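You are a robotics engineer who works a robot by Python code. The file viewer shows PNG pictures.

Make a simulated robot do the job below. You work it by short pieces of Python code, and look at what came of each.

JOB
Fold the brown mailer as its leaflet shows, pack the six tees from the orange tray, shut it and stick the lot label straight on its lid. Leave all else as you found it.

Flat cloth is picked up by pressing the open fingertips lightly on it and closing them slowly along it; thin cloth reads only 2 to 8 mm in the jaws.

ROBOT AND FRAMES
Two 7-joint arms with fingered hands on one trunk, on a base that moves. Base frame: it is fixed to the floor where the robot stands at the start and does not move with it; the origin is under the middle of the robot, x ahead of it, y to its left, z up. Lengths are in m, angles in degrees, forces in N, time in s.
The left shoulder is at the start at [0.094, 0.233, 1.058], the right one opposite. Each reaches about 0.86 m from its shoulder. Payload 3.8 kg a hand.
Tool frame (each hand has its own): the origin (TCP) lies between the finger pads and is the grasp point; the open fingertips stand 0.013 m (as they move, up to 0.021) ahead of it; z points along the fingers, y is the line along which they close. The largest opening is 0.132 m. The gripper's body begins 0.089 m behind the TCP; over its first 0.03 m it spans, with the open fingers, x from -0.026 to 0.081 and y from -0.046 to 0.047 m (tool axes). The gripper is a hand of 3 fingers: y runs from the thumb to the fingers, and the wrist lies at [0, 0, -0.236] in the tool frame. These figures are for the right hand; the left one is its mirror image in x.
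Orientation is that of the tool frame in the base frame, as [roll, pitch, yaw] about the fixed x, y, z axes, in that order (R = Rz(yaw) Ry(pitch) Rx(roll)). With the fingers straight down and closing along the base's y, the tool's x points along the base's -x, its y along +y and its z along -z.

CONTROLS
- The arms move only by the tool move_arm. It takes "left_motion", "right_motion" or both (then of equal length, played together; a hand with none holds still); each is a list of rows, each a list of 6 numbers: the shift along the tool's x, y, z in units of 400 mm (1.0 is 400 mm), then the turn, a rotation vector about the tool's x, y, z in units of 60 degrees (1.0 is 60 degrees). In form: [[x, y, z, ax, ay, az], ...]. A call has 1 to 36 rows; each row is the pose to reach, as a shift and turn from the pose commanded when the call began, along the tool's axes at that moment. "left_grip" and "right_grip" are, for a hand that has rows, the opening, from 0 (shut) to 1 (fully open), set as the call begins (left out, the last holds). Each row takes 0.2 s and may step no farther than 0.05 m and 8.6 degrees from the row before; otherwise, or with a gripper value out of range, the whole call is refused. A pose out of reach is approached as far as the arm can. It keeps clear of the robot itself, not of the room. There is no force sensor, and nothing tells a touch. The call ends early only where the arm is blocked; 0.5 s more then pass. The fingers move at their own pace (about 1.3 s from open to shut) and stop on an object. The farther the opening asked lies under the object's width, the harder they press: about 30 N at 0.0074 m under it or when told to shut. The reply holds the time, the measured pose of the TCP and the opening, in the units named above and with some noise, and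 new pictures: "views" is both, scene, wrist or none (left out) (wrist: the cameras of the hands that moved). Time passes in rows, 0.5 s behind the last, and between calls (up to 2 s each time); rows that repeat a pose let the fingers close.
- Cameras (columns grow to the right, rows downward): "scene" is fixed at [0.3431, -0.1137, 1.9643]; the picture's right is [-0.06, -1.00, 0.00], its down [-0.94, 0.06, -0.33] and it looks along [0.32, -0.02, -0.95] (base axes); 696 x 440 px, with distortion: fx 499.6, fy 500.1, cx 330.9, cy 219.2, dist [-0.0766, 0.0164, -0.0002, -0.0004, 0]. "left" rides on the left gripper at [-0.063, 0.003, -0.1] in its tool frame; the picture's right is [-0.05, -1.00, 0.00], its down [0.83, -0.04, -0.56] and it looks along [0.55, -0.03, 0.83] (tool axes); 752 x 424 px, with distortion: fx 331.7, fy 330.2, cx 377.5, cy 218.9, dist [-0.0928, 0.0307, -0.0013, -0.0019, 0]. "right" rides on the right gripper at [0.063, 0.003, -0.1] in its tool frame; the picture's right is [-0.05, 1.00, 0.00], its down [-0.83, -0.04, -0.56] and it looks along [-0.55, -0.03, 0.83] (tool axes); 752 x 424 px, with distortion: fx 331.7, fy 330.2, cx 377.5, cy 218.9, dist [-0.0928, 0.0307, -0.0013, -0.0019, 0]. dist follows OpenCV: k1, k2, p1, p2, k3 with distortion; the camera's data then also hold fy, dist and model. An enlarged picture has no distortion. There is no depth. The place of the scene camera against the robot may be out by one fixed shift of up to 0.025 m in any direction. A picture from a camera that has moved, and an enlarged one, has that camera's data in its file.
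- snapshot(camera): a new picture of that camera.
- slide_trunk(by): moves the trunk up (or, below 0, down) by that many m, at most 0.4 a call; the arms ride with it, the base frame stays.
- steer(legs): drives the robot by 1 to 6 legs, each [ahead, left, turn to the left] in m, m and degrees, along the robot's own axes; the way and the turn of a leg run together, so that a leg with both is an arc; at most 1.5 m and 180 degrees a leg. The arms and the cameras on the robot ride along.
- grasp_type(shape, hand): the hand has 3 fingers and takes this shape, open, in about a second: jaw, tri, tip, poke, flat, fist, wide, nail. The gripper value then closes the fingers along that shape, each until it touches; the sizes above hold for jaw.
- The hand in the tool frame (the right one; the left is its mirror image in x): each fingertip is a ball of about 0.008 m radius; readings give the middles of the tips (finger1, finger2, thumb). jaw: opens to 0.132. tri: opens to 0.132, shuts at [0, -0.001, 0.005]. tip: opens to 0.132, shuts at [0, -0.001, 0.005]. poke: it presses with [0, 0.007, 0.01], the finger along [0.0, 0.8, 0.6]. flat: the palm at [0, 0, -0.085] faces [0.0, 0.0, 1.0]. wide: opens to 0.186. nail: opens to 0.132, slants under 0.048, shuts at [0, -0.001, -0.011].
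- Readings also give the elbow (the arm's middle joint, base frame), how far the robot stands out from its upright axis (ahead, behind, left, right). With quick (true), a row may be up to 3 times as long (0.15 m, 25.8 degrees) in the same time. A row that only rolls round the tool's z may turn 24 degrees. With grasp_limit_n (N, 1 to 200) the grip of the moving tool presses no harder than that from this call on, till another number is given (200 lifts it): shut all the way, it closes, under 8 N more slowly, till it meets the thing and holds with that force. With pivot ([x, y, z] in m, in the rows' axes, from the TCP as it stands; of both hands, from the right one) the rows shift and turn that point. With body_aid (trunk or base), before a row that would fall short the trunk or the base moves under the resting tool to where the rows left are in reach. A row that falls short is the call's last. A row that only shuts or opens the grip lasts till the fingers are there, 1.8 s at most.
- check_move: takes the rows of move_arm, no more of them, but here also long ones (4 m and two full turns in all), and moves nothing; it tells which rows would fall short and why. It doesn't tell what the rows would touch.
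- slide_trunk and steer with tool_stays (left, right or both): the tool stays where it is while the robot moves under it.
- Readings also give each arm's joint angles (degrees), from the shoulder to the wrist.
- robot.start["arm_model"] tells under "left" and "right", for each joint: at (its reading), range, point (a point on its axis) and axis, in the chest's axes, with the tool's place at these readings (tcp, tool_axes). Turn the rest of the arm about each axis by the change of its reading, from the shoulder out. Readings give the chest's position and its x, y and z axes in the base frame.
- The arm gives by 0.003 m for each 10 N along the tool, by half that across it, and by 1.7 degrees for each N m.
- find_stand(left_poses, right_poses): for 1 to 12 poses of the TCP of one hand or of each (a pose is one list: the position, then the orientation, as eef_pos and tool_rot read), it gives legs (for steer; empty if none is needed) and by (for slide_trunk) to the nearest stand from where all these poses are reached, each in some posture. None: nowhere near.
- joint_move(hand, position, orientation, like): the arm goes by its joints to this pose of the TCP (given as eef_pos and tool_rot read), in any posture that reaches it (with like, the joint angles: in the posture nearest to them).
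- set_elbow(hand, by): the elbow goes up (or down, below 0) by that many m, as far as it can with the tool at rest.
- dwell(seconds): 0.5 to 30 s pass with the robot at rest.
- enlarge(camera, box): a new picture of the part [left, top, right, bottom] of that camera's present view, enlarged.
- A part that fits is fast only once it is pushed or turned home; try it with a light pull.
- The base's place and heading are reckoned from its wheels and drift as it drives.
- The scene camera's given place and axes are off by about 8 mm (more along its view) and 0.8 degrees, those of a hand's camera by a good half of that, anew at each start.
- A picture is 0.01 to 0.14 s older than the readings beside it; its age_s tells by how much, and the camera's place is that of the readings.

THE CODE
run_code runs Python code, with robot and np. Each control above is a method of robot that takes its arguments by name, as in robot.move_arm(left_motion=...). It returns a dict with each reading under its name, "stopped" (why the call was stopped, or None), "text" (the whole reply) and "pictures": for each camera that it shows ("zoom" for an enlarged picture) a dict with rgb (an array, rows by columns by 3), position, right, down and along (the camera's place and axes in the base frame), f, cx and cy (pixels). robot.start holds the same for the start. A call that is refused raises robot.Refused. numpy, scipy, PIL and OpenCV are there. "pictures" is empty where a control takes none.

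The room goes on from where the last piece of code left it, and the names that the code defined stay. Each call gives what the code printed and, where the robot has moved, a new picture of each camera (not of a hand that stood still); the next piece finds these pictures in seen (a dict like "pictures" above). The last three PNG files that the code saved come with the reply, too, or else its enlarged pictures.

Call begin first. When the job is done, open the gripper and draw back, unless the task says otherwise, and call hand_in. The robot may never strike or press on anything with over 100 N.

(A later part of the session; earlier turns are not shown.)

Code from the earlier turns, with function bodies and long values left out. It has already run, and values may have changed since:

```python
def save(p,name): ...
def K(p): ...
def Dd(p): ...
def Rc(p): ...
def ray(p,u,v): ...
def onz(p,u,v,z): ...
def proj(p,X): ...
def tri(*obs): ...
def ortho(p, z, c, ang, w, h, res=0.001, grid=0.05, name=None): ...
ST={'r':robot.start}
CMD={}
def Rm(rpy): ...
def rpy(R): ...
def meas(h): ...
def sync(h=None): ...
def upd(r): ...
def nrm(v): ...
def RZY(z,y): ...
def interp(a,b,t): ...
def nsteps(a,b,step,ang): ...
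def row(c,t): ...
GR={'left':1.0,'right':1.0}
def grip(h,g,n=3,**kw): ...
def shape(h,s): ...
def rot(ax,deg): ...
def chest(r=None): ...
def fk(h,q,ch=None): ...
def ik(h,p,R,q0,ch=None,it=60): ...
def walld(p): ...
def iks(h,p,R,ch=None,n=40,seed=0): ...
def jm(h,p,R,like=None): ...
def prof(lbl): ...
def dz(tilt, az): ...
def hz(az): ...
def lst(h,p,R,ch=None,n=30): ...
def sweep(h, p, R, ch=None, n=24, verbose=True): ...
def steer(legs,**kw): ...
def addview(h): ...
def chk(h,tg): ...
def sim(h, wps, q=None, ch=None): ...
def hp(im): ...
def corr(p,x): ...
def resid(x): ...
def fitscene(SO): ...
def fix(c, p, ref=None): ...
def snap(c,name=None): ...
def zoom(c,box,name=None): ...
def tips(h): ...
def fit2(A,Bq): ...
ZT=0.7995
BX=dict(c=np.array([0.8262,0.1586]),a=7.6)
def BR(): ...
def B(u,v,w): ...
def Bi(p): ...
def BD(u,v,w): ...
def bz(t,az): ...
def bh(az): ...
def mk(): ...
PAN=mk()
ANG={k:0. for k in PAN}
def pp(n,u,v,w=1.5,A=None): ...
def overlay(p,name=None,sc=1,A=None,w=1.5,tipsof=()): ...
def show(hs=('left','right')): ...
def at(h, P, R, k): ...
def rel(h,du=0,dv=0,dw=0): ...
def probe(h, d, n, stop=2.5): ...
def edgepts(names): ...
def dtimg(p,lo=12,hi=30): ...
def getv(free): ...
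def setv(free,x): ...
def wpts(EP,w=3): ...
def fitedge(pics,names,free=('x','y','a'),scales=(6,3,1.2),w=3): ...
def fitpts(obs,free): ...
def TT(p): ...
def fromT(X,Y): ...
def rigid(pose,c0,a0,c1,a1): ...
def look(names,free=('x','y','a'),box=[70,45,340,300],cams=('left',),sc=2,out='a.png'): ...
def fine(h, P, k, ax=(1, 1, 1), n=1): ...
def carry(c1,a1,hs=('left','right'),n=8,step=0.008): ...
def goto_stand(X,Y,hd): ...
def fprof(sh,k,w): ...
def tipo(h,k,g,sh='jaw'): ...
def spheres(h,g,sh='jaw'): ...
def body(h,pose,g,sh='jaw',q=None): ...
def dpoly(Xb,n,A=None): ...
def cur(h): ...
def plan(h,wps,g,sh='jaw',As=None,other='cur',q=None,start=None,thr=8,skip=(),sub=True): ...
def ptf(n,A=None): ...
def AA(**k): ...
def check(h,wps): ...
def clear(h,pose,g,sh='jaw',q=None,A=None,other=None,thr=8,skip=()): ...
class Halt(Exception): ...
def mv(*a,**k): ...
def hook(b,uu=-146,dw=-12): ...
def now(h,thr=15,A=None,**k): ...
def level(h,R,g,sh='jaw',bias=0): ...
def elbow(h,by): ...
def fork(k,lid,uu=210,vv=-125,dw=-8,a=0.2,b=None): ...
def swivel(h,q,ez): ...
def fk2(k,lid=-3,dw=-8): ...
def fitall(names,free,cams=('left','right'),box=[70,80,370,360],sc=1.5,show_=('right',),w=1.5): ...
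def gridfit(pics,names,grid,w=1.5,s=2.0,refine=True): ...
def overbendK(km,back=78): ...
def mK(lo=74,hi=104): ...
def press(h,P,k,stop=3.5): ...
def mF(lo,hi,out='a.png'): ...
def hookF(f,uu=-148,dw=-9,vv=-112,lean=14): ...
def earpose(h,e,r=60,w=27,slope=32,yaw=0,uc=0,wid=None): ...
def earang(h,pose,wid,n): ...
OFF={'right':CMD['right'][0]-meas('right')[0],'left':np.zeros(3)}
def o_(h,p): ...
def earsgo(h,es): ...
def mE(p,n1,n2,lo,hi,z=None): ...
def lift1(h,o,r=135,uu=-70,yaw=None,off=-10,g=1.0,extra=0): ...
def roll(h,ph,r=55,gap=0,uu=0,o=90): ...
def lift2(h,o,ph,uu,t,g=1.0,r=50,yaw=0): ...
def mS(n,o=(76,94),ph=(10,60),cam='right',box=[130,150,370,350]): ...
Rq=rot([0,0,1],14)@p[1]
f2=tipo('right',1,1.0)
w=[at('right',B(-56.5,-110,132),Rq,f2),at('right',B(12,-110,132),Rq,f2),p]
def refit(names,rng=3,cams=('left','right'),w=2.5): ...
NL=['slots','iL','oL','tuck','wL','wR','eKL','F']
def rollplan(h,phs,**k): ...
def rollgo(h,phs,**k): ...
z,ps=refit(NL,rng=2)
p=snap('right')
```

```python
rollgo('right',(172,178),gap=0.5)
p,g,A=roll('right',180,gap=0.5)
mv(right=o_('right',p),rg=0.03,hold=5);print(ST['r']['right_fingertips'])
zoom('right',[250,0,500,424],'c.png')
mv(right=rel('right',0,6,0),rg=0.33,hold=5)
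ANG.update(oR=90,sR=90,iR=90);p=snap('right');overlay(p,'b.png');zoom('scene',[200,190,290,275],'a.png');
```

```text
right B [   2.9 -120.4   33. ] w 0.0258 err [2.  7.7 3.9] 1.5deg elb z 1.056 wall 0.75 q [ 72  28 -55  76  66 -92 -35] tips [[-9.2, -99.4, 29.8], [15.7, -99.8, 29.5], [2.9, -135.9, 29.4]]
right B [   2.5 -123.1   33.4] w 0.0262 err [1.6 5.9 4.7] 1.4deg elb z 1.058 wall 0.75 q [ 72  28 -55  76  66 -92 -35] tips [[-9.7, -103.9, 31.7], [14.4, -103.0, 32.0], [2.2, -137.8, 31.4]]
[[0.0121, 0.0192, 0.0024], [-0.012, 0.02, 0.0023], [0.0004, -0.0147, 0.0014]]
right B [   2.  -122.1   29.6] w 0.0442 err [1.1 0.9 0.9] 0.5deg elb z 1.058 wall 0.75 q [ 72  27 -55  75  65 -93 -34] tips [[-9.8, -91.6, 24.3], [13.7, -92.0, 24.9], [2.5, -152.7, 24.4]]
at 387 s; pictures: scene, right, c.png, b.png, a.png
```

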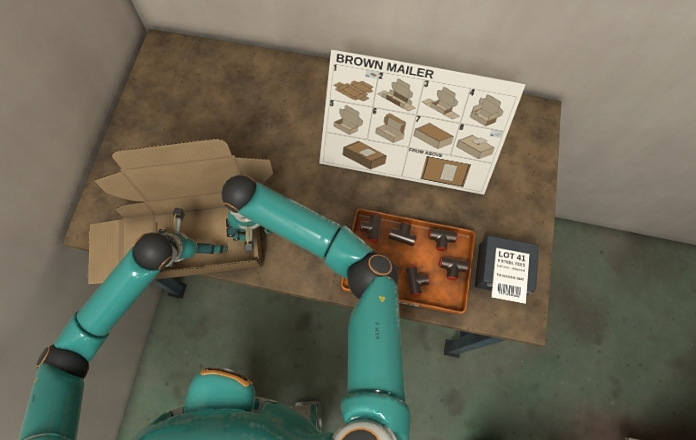

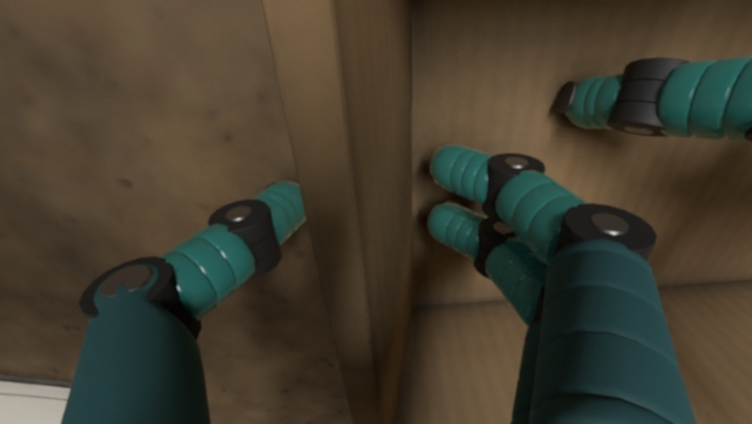

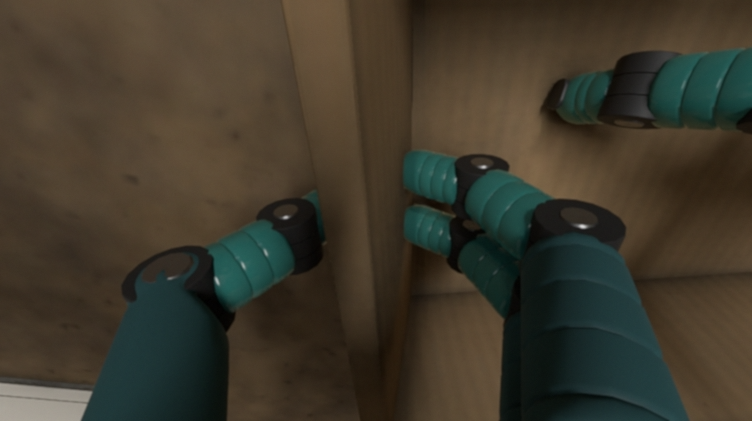

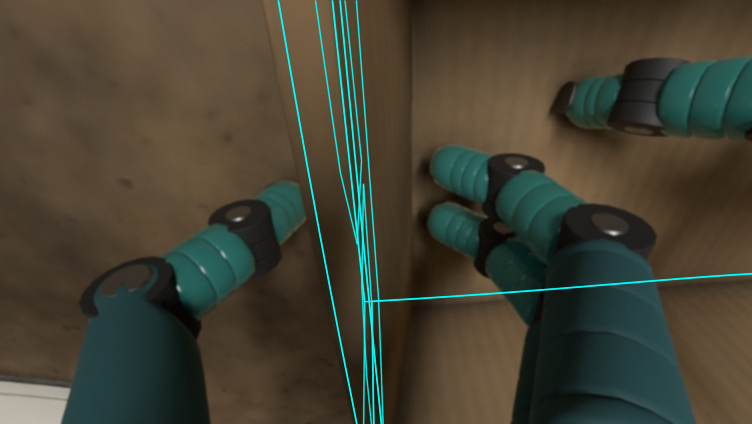

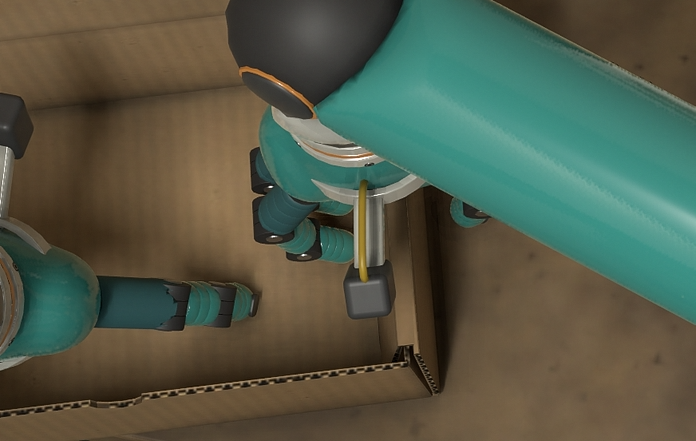

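```python
mv(right=rel('right',0,0,85),step=0.02,quiet=True);mv(right=(B(-10,-200,150),RZY(bz(15,90),bh(90))),quiet=True)
zoom('scene',[205,190,285,275],'a.png')
# left camera to look at the right wall from inside: camera on the left, looking right and down
RV=RZY(bz(12,-70),bh(165));wl=[rel('left',0,0,80),(B(-25,20,125),RZY(bz(15,0),bh(110))),(B(-20,-20,110),RV)]
plan('left',wl,0.4,thr=15);sweep('left',*wl[-1]);
```

```text
0 ok [  53   26  -30  105   36 -106  124] ez 0.98 wall 0.18 {'base:f2tip': 5, 'base:thtip': 7, 'base:f2': 8, 'base:th': 12, 'base:f1tip': 13, 'table:f2tip': 8, 'table:thtip': 10, 'table:f2': 11, 'table:th': 15}
1 ok [  62   28  -36  104   46 -113  170] ez 1.02 wall 0.17 {}
2 IK FAILS [  55  -21   18   88  -15 -113  170] ez 0.96 wall 0.41 {}
[  60.   19.  -26.   92.   49. -112. -142.] [0.4735 0.3549 0.9964] mg 3 wall 0.21
[  60.   19.  -26.   92. -130.  111.   38.] [0.4737 0.3561 0.9971] mg 4 wall 0.21
[  68.   32.  -42.   93.   66.  -98. -133.] [0.4916 0.403  1.0514] mg 17 wall 0.16
[  69.   33.  -45.   93. -112.   96.   48.] [0.494  0.4087 1.0616] mg 19 wall 0.16
[  80.   41.  -62.   93. -100.   83.   52.] [0.5052 0.4287 1.1227] mg 32 wall 0.13
[  81.   42.  -63.   93.   81.  -81. -128.] [0.5062 0.4295 1.1293] mg 34 wall 0.13
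[  89.   44.  -76.   93.   88.  -72. -127.] [0.5108 0.4307 1.1717] mg 43 wall 0.13
[ 98.  46. -89.  93. -84.  63.  52.] [0.5134 0.4233 1.215 ] mg 51 wall 0.14
[ 111.   44. -107.   93.  108.  -50. -131.] [0.5131 0.3986 1.2711] mg 40 wall 0.16
[ 113.   43. -110.   93.  -70.   49.   48.] [0.5126 0.3933 1.2793] mg 37 wall 0.17
[ 125.   36. -129.   93.  -48.   35.   36.] [0.5055 0.3425 1.3315] mg 18 wall 0.22
at 389 s; pictures: scene, right, a.png
```

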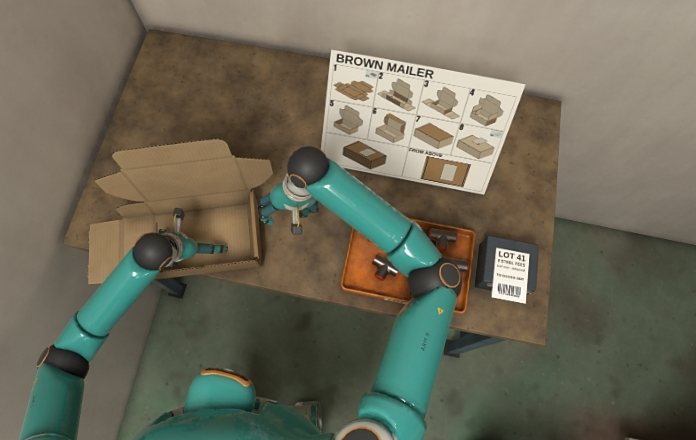

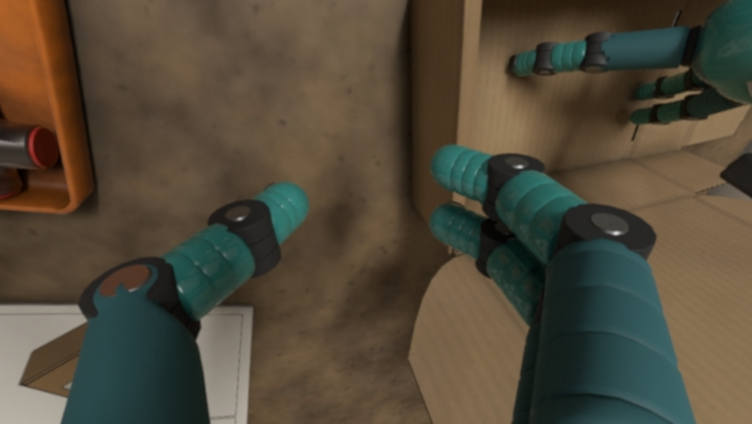

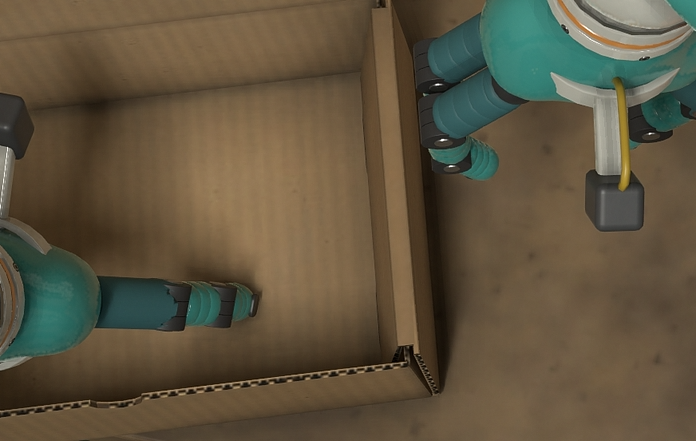

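```python
wl=[rel('left',0,0,85),(B(-30,130,150),RZY(bz(28,10),bh(90)))]
plan('left',wl,1.0,thr=15);mv(left=wl)
wr=[(B(-20,-170,135),RZY(bz(8,90),bh(45))),(B(-15,-120,115),RZY(bz(15,-90),bh(0)))]
plan('right',wr,0.6,thr=15);mv(right=wr,rg=0.6,hold=2)
p=snap('right');overlay(p,'a.png',1.5)
```

```text
0 ok [  53   26  -30  105   36 -107  124] ez 0.98 wall 0.18 {'base:f2tip': 7, 'base:thtip': 7, 'base:f2': 12, 'base:th': 12, 'base:f1tip': 15, 'table:f2tip': 10, 'table:thtip': 10, 'table:f2': 15}
1 ok [  51   41  -27  122   38 -113  144] ez 1.01 wall 0.11 {}
left B [-30.3 129.  150.5] w 0.1315 err [-0.3 -1.   0.5] 0.3deg elb z 1.018 wall 0.10 q [  52   43  -30  122   41 -112  147] tips [[-20.4, 202.6, 156.8], [-40.9, 203.3, 144.9], [-26.0, 54.0, 141.3]]
0 ok [  71   40  -42   92   75 -102   13] ez 1.08 wall 0.82 {}
1 ok [  82   22  -56   76   64 -113   63] ez 1.10 wall 0.70 {}
right B [ -13.5 -119.4  115.3] w 0.0774 err [1.5 0.6 0.3] 0.3deg elb z 1.149 wall 0.70 q [  91   27  -71   76   78 -103   66] tips [[33.7, -109.0, 107.1], [33.5, -132.1, 113.6], [-62.2, -119.6, 110.8]]
at 396 s; pictures: scene, right, left, a.png
```

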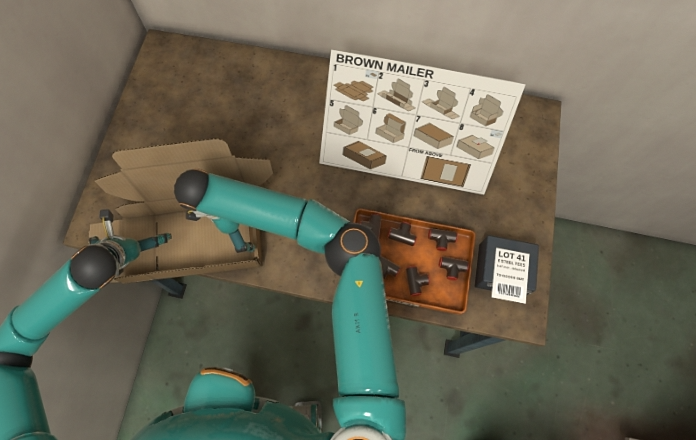

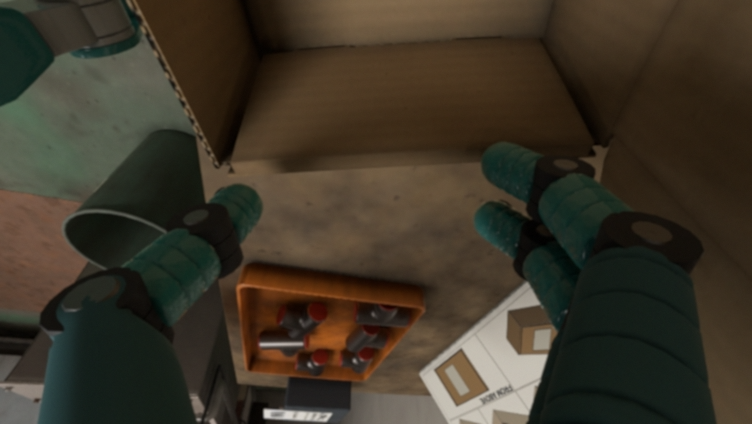

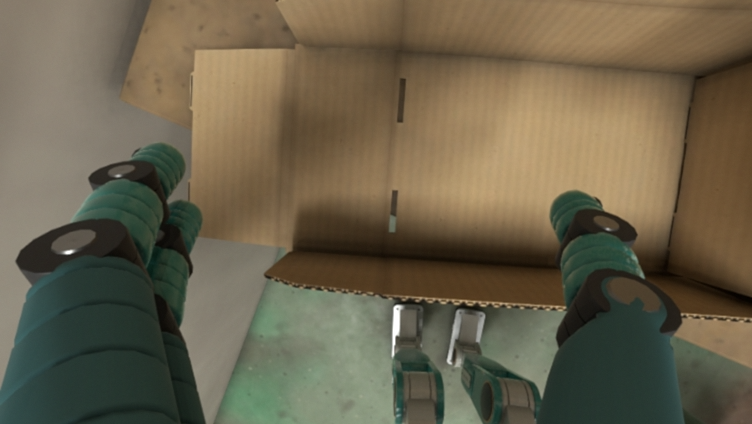

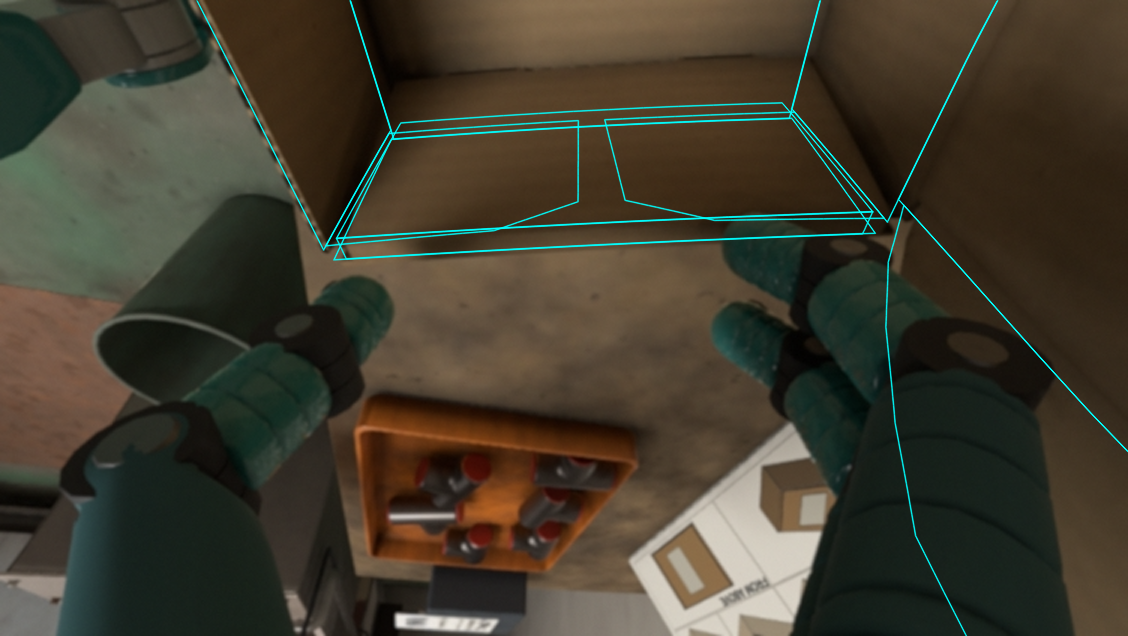

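```python
elbow('left',-0.04)
zr=zoom('right',[230,10,430,120],'a.png');zr2=zoom('right',[420,10,620,180],'b.png');zl=zoom('left',[590,60,752,330],'c.png')
Rp=snap('right');Lp=snap('left')
for px in[(265,53),(400,43),(542,38)]: print(Bi(onz(Rp,*px,ZT+0.003)))
for px in[(231,161),(400,151),(590,146),(231,172),(594,156)]: print(Bi(onz(Rp,*px,ZT+0.081)))
```

```text
left B [-30.4 128.9 150.6] w 0.1315 err [-0.4 -1.1  0.6] 0.3deg elb z 1.000 wall 0.12 q [  51   39  -26  122   37 -115  143] tips [[-20.4, 202.5, 156.8], [-41.0, 203.2, 144.9], [-26.2, 53.9, 141.6]]
[ -72.2 -105.7    3. ]
[   4.4 -105.2    3. ]
[  84.7 -105.4    3. ]
[ -74.9 -122.3   81. ]
[  -0.8 -122.1   81. ]
[  83.1 -123.6   81. ]
[ -77.3 -128.4   81. ]
[  87.4 -129.3   81. ]
at 397 s; pictures: scene, a.png, b.png, c.png
```

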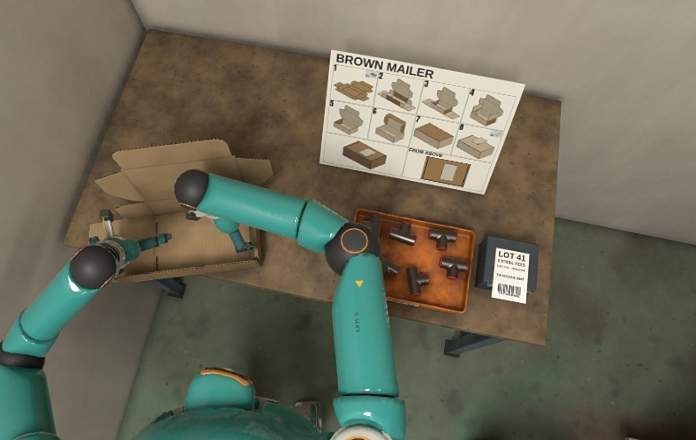

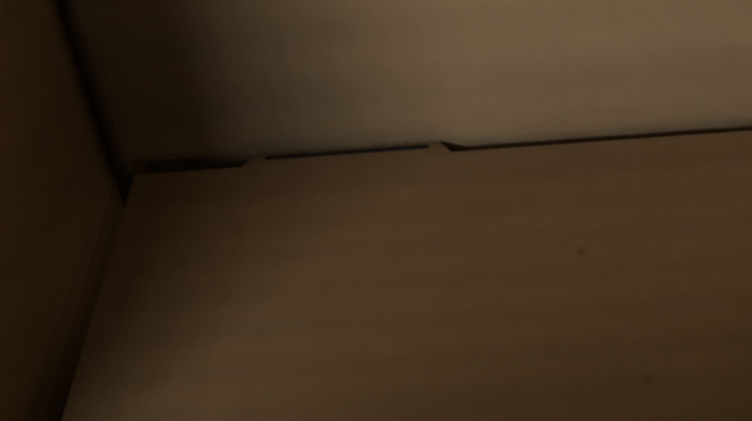

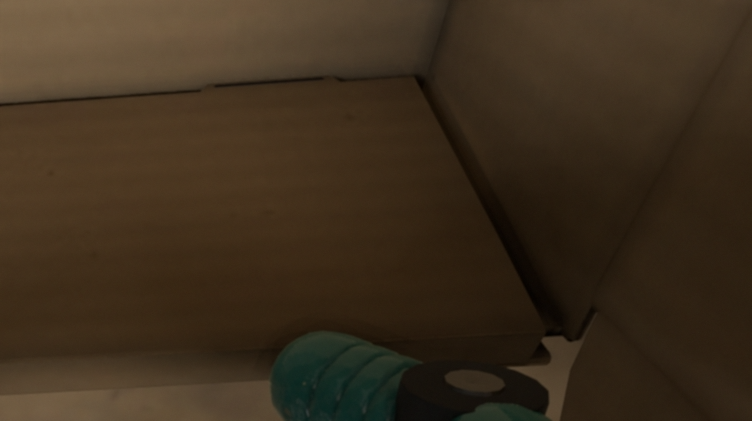

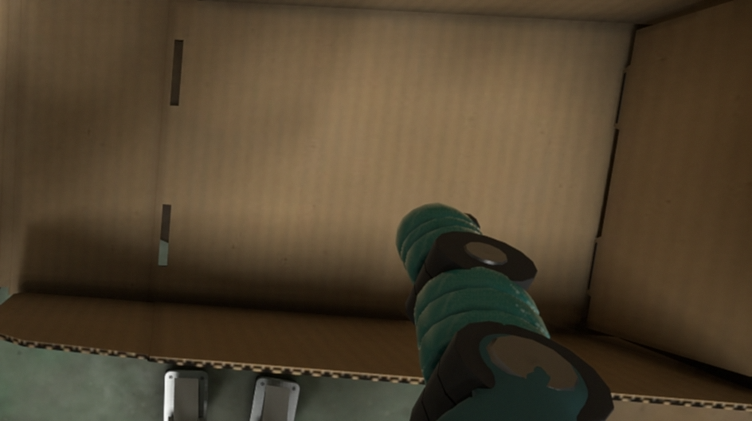

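```python
z,ps=refit(['slots','iL','oL','tuck','wL','wR','eKL','F'],rng=2,cams=('left',));ANG.update(sR=95,iR=75)
Rv=RZY(bz(0,0),bh(90))
wr=[(B(-10,-150,135),RZY(bz(5,90),bh(45))),(B(0,-120,120),Rv),(B(0,-119,24),Rv)]
plan('right',wr,0.36,thr=10)
mv(right=wr[:2],rg=0.36,hold=1);OFF['right']=CMD['right'][0]-meas('right')[0]
mv(right=o_('right',wr[2]),step=0.02,hold=1);mv(right=rel('right',0,0,19.5-Bi(meas('right')[0])[2]),hold=1)
mv(right=(None,None),rg=0.0,hold=6);print(ST['r']['right_fingertips'])
```

```text
fit {'x': 703.4, 'y': 152.4, 'a': 3.1} inliers 546 of 893
0 ok [ 84  43 -62  88  85 -91  16] ez 1.15 wall 0.80 {}
1 ok [ 88  35 -67  80  83 -92 -28] ez 1.15 wall 0.75 {}
2 ok [ 81  31 -72  75  77 -83 -30] ez 1.10 wall 0.74 {'base:f1tip': 8, 'base:f2tip': 8}
right B [   1.  -120.1  120.1] w 0.0477 err [ 1.  -0.1  0.1] 0.2deg elb z 1.148 wall 0.75 q [ 88  35 -67  80  83 -92 -28] tips [[-11.0, -88.9, 115.9], [12.9, -89.4, 115.2], [0.3, -152.8, 116.2]]
right B [   0.4 -117.3   24.4] w 0.0477 err [1.4 1.7 0.5] 0.2deg elb z 1.104 wall 0.75 q [ 81  31 -72  75  77 -83 -30] tips [[-11.6, -86.1, 20.2], [12.3, -86.5, 19.5], [-0.2, -150.0, 20.5]]
right B [  -0.9 -119.4   20.5] w 0.0477 err [ 0.1 -0.5  1.5] 0.1deg elb z 1.099 wall 0.74 q [ 81  31 -72  75  77 -83 -30] tips [[-12.9, -87.2, 14.5], [11.0, -88.7, 15.7], [-1.5, -152.1, 16.5]]
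right B [  -0.9 -119.4   20.3] w 0.0157 err [ 0.1 -0.5  1.3] 0.2deg elb z 1.098 wall 0.74 q [ 81  31 -72  75  77 -82 -30] tips [[-12.4, -109.0, 17.4], [11.0, -109.1, 17.7], [-1.5, -129.2, 20.5]]
[[0.0115, 0.0104, 0.0029], [-0.0119, 0.0103, 0.0027], [0.0006, -0.0098, -0.0002]]
at 405 s; pictures: scene, right, 509_zoom.png
```

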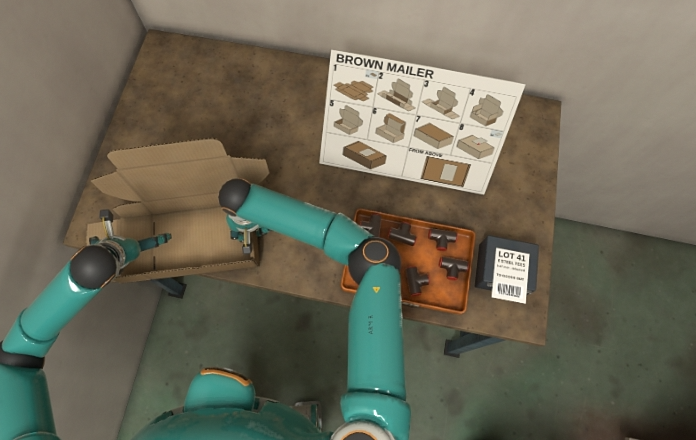

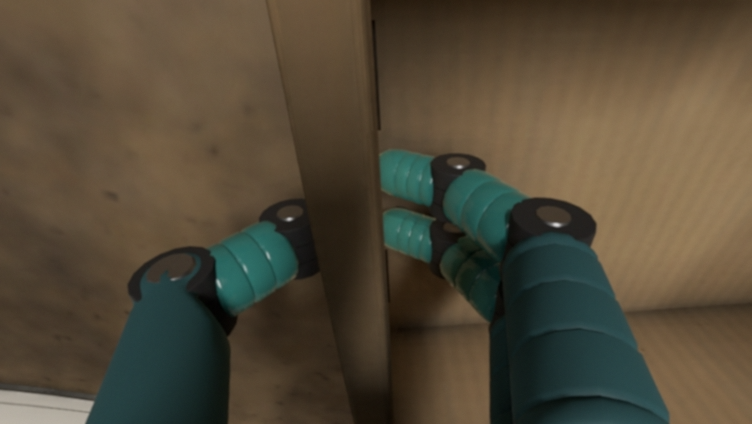

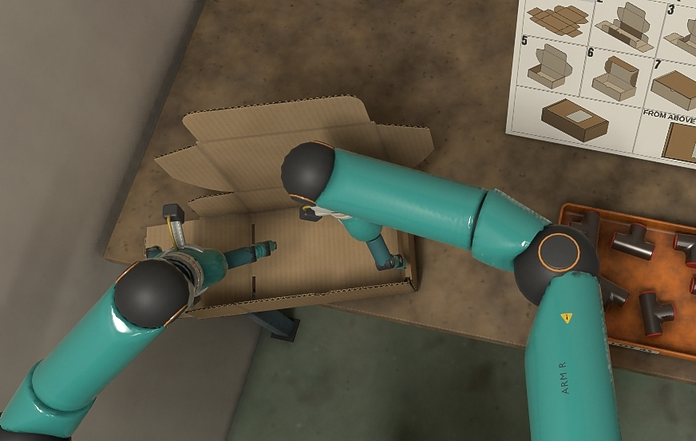

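```python
mv(right=(None,None),rg=0.4,hold=4,quiet=True)
ANG.update(sR=90,iR=90);z,ps=refit(['slots','iL','oL','tuck','wL','wR','eKL','F'],rng=3,cams=('left',))
overlay(z,'a.png',1.5);zoom('left',[560,60,752,330],'b.png');zoom('right',[280,0,480,330],'c.png');Lp=ps[0]
```

```text
fit {'x': 703.2, 'y': 158.6, 'a': 2.7} inliers 573 of 899
at 408 s; pictures: scene, right, a.png, b.png, c.png
```

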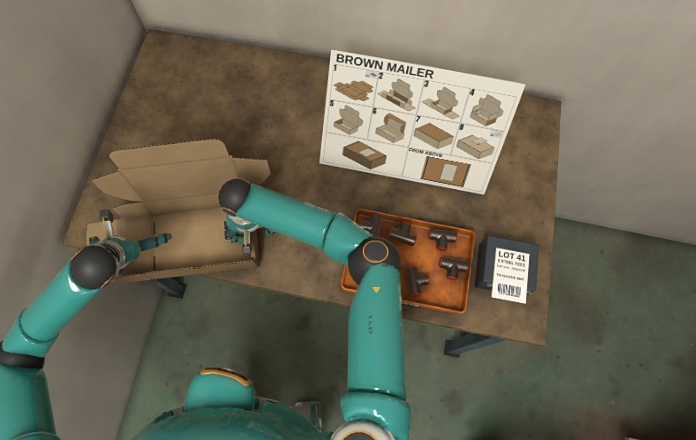

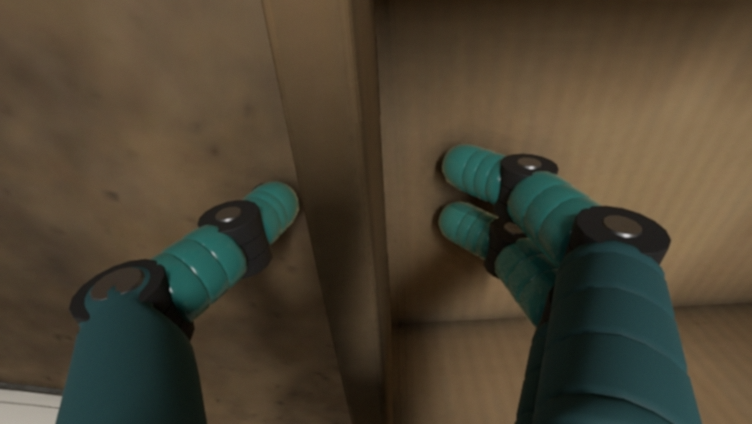

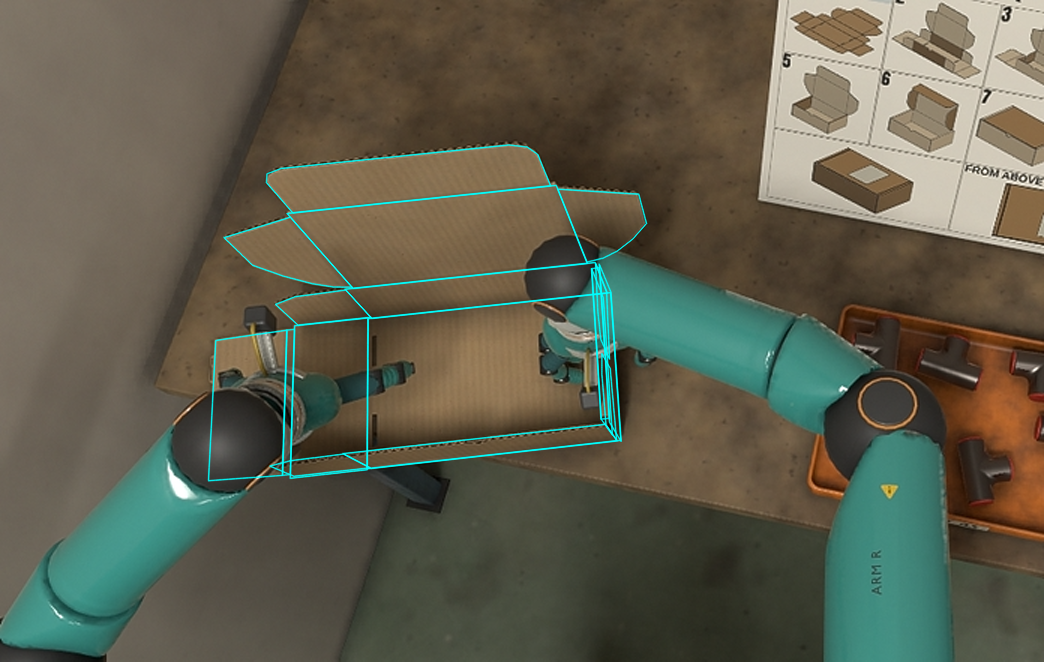

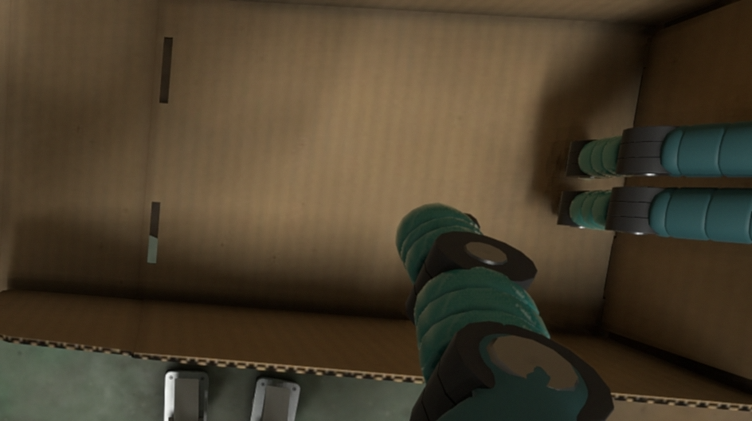

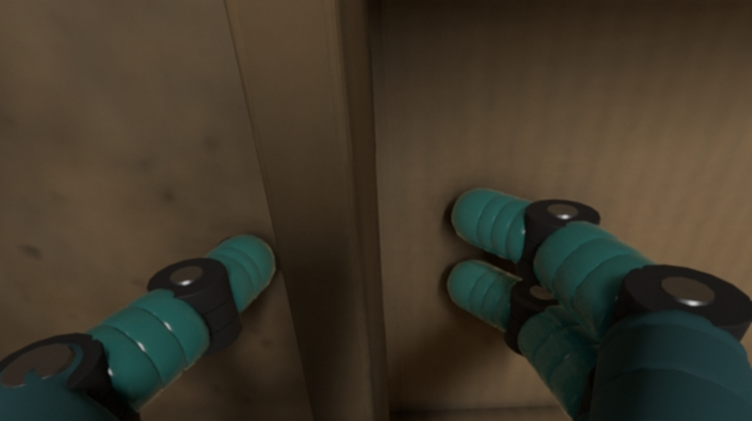

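```python
zl=zoom('left',[560,60,752,330])
for px in[(648,45),(640,100),(608,270),(603,320)]: print(Bi(onz(zl,*px,ZT+0.0035)))
c2=fromT(0.066,-0.508);a2=9.
q=plan('right',[rigid(CMD['right'],BX['c'],BX['a'],c2,a2)],0.1,thr=15,skip=tuple(PAN))
mv(left=rel('left',-40,10,10),quiet=True)
mv(right=rel('right',0,0,4),rg=0.0,hold=5,quiet=True)
carry(c2,a2,hs=('right',),n=6,step=0.012)
mv(right=(None,None),rg=0.33,hold=3,quiet=True)
NL=['slots','iL','oL','tuck','wL','wR','eKL','F']
z,ps=refit(NL,rng=3,cams=('left',));overlay(z,'a.png',1.5);overlay(ps[0],'b.png');print(TT(BX['c']));show()
```

```text
[  72.1 -121.4    3.5]
[  44.9 -122.4    3.5]
[ -43.4 -122.1    3.5]
[ -70.4 -124.2    3.5]
0 ok [ 72  57 -71  98  78 -79 -39] ez 1.12 wall 0.90 {'table:f1tip': 6, 'table:f2tip': 6, 'table:thtip': 7, 'table:f1': 10, 'table:f2': 10, 'table:th': 12, 'TRAY:th': 12}
right B [   1.  -122.4   23.4] w 0.0082 err [1.3 2.7 0.4] 0.5deg elb z 1.117 wall 0.89 q [ 72  56 -70  98  78 -79 -40] tips [[-11.2, -112.8, 19.0], [12.7, -113.2, 19.7], [0.9, -133.6, 20.1]]
fit {'x': 650.7, 'y': 4.7, 'a': 7.9} inliers 616 of 858
[ 0.068 -0.505]
left B [ 14.2 284.7 161.4] w 0.1315 err [-0.5 -0.1  1.4] 0.3deg elb z 1.020 wall 0.09 q [  50   46  -28  131   44 -115  151] tips [[30.4, 357.2, 167.8], [9.9, 359.6, 155.9], [12.1, 209.6, 152.1]]
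right B [   0.3 -123.9   23.7] w 0.0433 err [1.6 2.9 0.7] 0.3deg elb z 1.117 wall 0.89 q [ 72  56 -70  98  78 -80 -40] tips [[-12.5, -96.0, 18.8], [11.5, -94.5, 18.9], [1.4, -154.0, 19.9]]
at 417 s; pictures: scene, right, left, a.png, b.png
```

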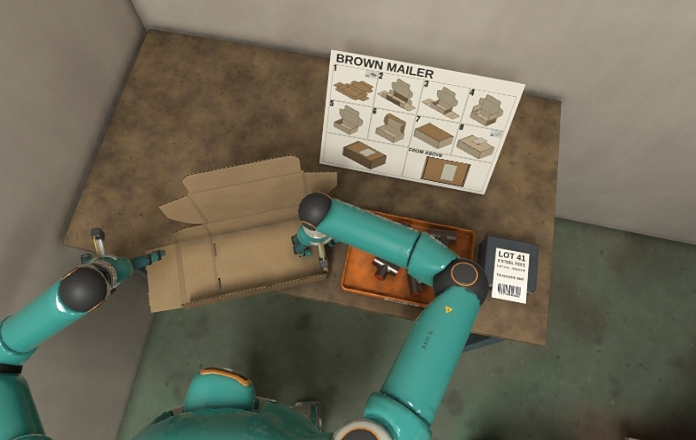

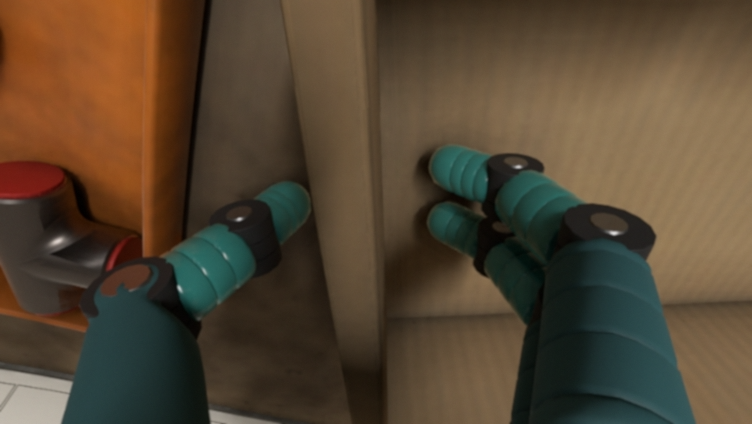

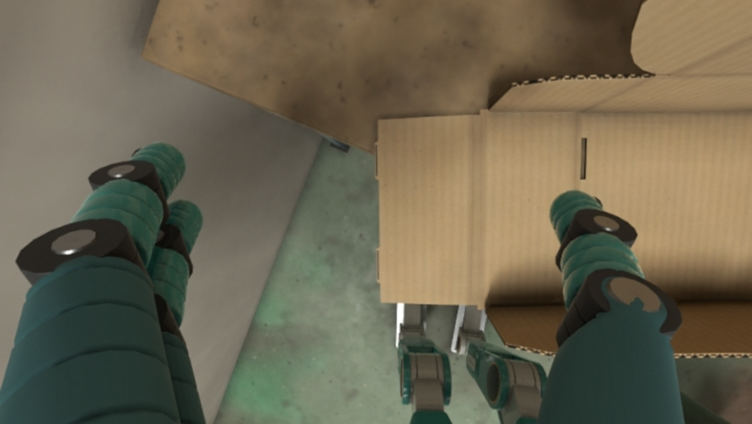

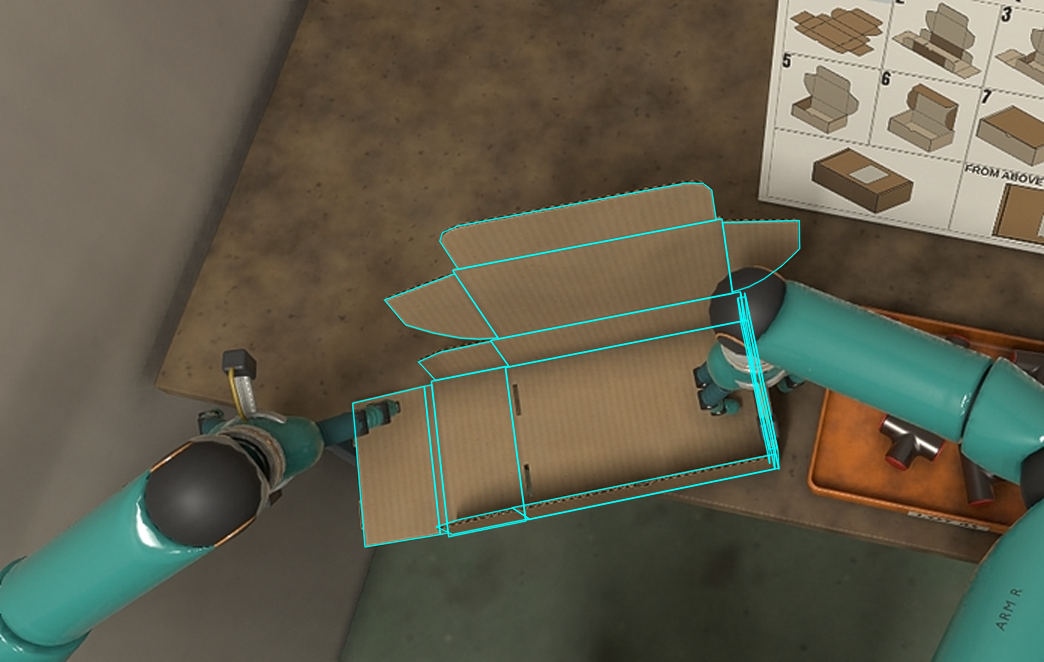

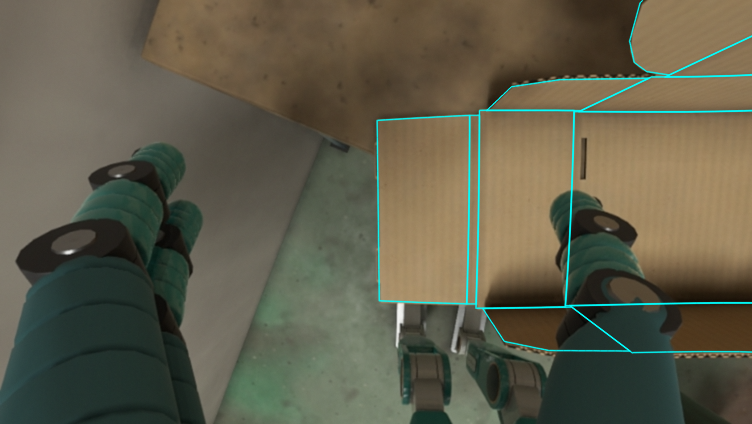

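```python
Lp=snap('left')
print([TT(onz(Lp,*px,0)) for px in[(322,140),(262,300),(215,422)]],TT(onz(Lp,143,55,ZT)),TT(onz(Lp,375,152,ZT)))
tr=tipo('right',3,1.0);Rv=level('right',RZY(bz(2,0),bh(90)),1.0)
wr=[rel('right',0,0,85),at('right',B(18,42,105),Rv,tr),at('right',B(18,42,25),Rv,tr)]
qR=plan('right',wr,1.0,thr=12);ORb=body('right',at('right',B(18,42,11),Rv,tr),1.0,q=qR)
p,wid=earpose('left',0,r=73,wid=186,uc=-1);pre=(p[0]+BD(0,1,0)*0.025,p[1])
wl=[(B(40,230,150),RZY(bz(38,-10),bh(70))),(B(0,250,110),RZY(bz(50,-65),bh(25))),(pre[0]+[0,0,0.05],pre[1]),pre,p]
q=plan('left',wl[:1],1.0,other=ORb,thr=12);q=swivel('left',q,0.90);print(np.round(q),fk('left',q)[2][3])
plan('left',wl[1:],186/132,'wide',other=ORb,thr=12,q=q,start=wl[0]);
```

```text
[array([0.027, 0.028]), array([-0.558,  0.025]), array([-1.093,  0.032])] [0.002 0.003] [-0.001 -0.216]
0 ok [ 78  61 -66 103  86 -87 -38] ez 1.16 wall 0.90 {'TRAY:th': -18, 'TRAY:thtip': -18}
1 ok [ 83  47 -68  98  83 -88 -28] ez 1.15 wall 0.83 {}
2 ok [ 77  44 -72  94  76 -81 -29] ez 1.11 wall 0.82 {'sR:thtip': 6, 'iR:thtip': 5, 'eKR:thtip': 8, 'sR:th': 6, 'iR:th': 6, 'eKR:th': 8}
0 ok [  50   45  -35  131   34 -101  142] ez 1.01 wall 0.09 {'WALL:elbow': 7}
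[  37.   18.  -15.  130.   12. -114.  111.] [0.3766 0.3801 0.9076]
0 ok [ 19  29   5 122  66 -86  60] ez 0.90 wall 0.16 {}
1 ok [ 25  28   0 100  83 -88  29] ez 0.90 wall 0.17 {}
2 ok [ 23  26  -2  94  82 -85  21] ez 0.89 wall 0.18 {'eKL:f1': 12, 'eKL:f1tip': 12, 'table:f2tip': 8, 'table:f2': 10}
3 ok [ 24  24  -4  95  79 -84  23] ez 0.89 wall 0.19 {'eFL:th': 1, 'eKL:f1': -7, 'eKL:f1tip': 8, 'table:f2tip': 8, 'table:f2': 10, 'eFL:thtip': 10, 'eKL:f2': 3, 'eKL:f2tip': 9, 'oL:f2': 12}
at 417 s; pictures: none, as the robot has not moved
```

```python
elbow('left',-0.06)
mv(right=rel('right',0,0,88),quiet=True);mv(right=at('right',B(18,49,105),Rv,tr),rg=1.0,hold=2,quiet=True);mv(right=at('right',B(18,49,25),Rv,tr),quiet=True)
press('right',(18,-100),2,stop=6)
mv(left=wl[0]);elbow('left',-0.08)
shape('left','wide');plan('left',wl[1:4],186/132,'wide',thr=12)
```

```text
left B [ 14.2 284.7 161.4] w 0.1315 err [-0.5 -0.1  1.4] 0.3deg elb z 1.020 wall 0.09 q [  50   46  -28  131   44 -115  151] tips [[30.4, 357.2, 167.8], [9.9, 359.6, 155.9], [12.1, 209.6, 152.1]]
probe 0.7 [np.float64(0.5), np.float64(0.5), np.float64(0.2), np.float64(0.4), np.float64(2.0), np.float64(3.9), np.float64(5.8), np.float64(7.4)]
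right B [ 17.9 -24.3  14.2] w 0.1315 err [1.6 1.2 7.4] 0.5deg elb z 1.098 wall 0.81 q [ 75  42 -72  92  73 -81 -29] tips [[6.0, 50.4, 9.4], [30.5, 49.1, 10.0], [18.1, -99.7, 10.7]]
left B [ 38.  229.8 150.5] w 0.1315 err [-2.  -0.2  0.5] 0.5deg elb z 1.012 wall 0.09 q [  50   45  -36  131   34 -101  142] tips [[69.9, 296.5, 160.5], [53.1, 303.4, 145.2], [19.4, 157.2, 140.1]]
left B [ 38.  230.1 150.5] w 0.1315 err [-2.   0.1  0.5] 0.3deg elb z 0.936 wall 0.17 q [  41   28  -21  130   21 -110  123] tips [[70.0, 296.8, 160.2], [53.2, 303.6, 144.9], [19.3, 157.5, 140.4]]
0 ok [ 19  43  -4 122  72 -73  65] ez 0.94 wall 0.11 {}
1 ok [ 26  38 -10 100  92 -77  29] ez 0.93 wall 0.12 {}
2 ok [ 25  35 -12  94  90 -75  22] ez 0.92 wall 0.14 {'eKL:f1': 12, 'eKL:f1tip': 12, 'table:f2tip': 8, 'table:f2': 10}
at 429 s; pictures: scene, right, left
```

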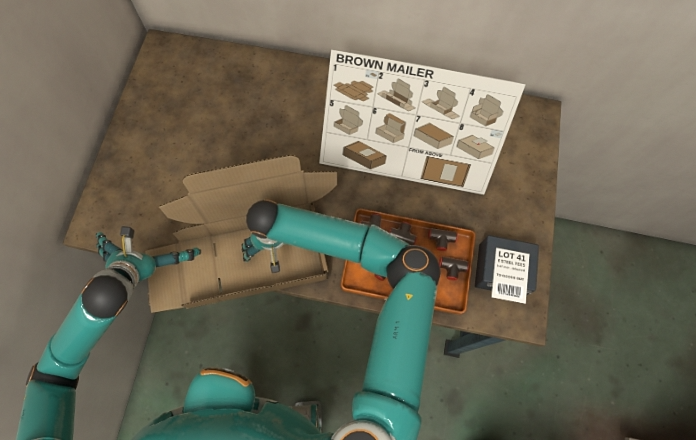

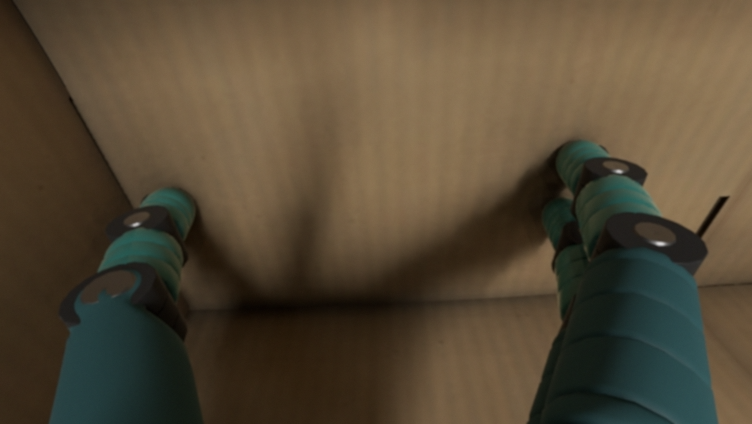

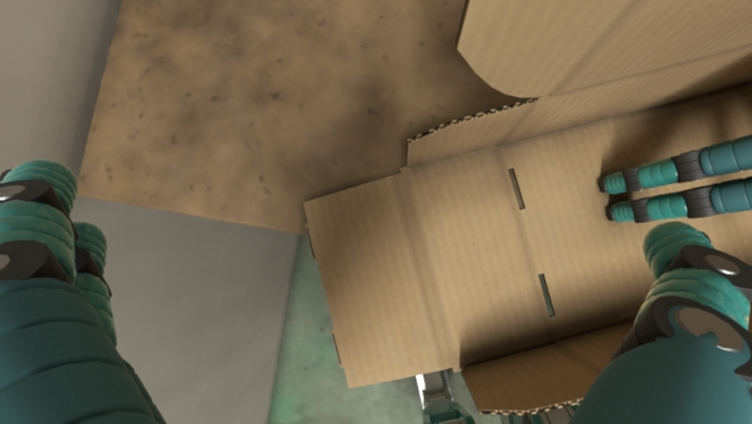

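```python
elbow('left',-0.03)
z,ps=refit(NL,rng=1,cams=('left',));gridfit([z,ps[0]],['tuck','wL','wR','eKL'],dict(K=np.arange(84,94,1.),lid=np.arange(-3,3,1.)));gridfit([z,ps[0]],['F','eFL'],dict(F=np.arange(84,94,1.)))
p,wid=earpose('left',0,r=73,wid=186,uc=-0.5);pre=(p[0]+BD(0,1,0)*0.025,p[1])
mv(left=[wl[1],(pre[0]+[0,0,0.05],pre[1])],hold=1);print(now('left',15))
mv(left=pre,hold=1);OFF['left']=CMD['left'][0]-meas('left')[0]
mv(left=o_('left',p),step=0.01,quiet=True)
earsgo('left',(0,12,25,40,55,70,85))
ANG.update(eKL=88,eFL=85);p=snap('left');mE(p,'eKL','eFL',70,104);overlay(p,'a.png');show(('left',))
```

```text
left B [ 38.  230.1 150.5] w 0.1848 err [-2.   0.1  0.5] 0.3deg elb z 0.909 wall 0.22 q [  37   17  -15  130   12 -114  110] tips [[68.7, 325.5, 175.2], [50.5, 330.8, 161.0], [-0.5, 134.5, 153.5]]
fit {'x': 651.0, 'y': 4.4, 'a': 8.0} inliers 632 of 842
fit {'K': 88.1, 'lid': -1.0} inliers 274 of 333
fit {'F': 87.7} inliers 191 of 224
left B [ -2.6 212.7  68.9] w 0.1848 err [-1.7  0.6 -0.7] 0.3deg elb z 0.898 wall 0.17 q [ 25  27   0 101  82 -89  29] tips [[99.3, 216.0, 85.1], [97.9, 228.9, 65.3], [-104.7, 225.9, 76.3]]
{}
left B [ -1.9 213.5  19.1] w 0.1848 err [-1.   1.4 -0.5] 0.3deg elb z 0.891 wall 0.18 q [ 23  25  -1  94  81 -86  21] tips [[100.0, 216.6, 35.2], [98.7, 229.5, 15.4], [-104.0, 226.9, 26.6]]
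fit {'eKL': 91.1, 'K': 85.9} inliers 20 of 43
fit {'eFL': 87.4, 'F': 89.5} inliers 25 of 36
left B [ -1.3 142.8  30. ] w 0.0281 err [-1.9 -0.2  0.1] 0.3deg elb z 0.880 wall 0.21 q [ 25  19  -6  98  73 -82  29] tips [[18.3, 133.4, 37.9], [16.6, 147.7, 18.9], [-18.3, 141.4, 28.9]]
at 443 s; pictures: scene, left, a.png
```

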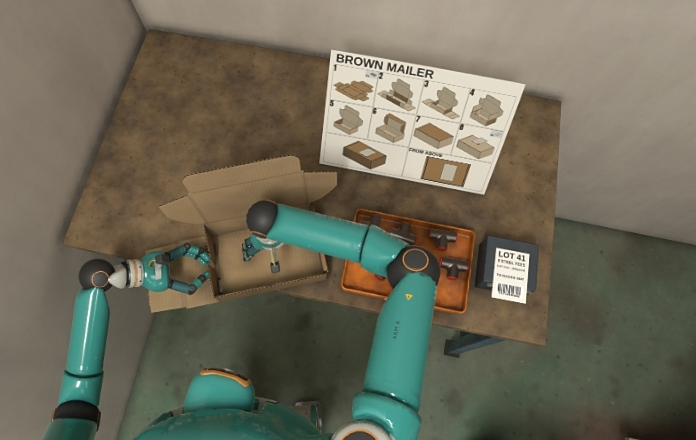

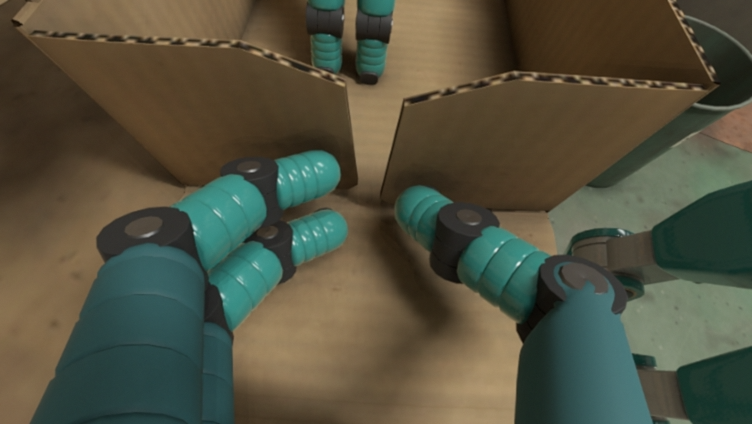

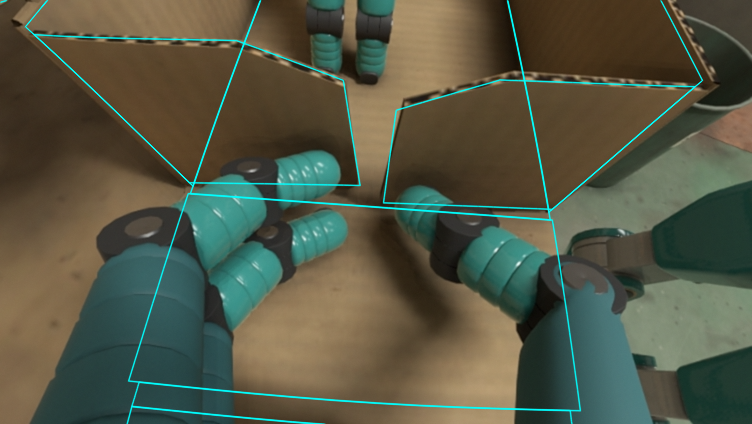

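```python
earsgo('left',(97,107,116,123))
grip('left',GR['left'],n=2)
p=snap('left');mE(p,'eKL','eFL',110,145);overlay(p,'c.png')
mv(left=rel('left',0,70,10),step=0.012,hold=2)
p=snap('left');mE(p,'eKL','eFL',70,110);overlay(p,'b.png');z=zoom('scene',[130,150,370,350]);gridfit([z],['tuck','wL','wR'],dict(K=np.arange(84,94,1.),lid=np.arange(-3,3,1.)));overlay(z,'a.png',1.5);
```

```text
fit {'eKL': 125.1, 'K': 88.2} inliers 12 of 36
fit {'eFL': 126.1, 'F': 88.1} inliers 11 of 37
left B [ -0.9 176.8  41.1] w 0.0402 err [-1.4  2.   1.2] 0.1deg elb z 0.885 wall 0.20 q [ 23  22  -3 101  76 -83  30] tips [[28.1, 168.5, 48.9], [26.7, 180.8, 29.4], [-29.6, 171.9, 38.9]]
fit {'eKL': 84.6, 'K': 83.5} inliers 25 of 41
fit {'eFL': 90.3, 'F': 88.8} inliers 27 of 44
fit {'K': 88.5, 'lid': -2.2} inliers 187 of 214
at 449 s; pictures: scene, left, c.png, b.png, a.png
```

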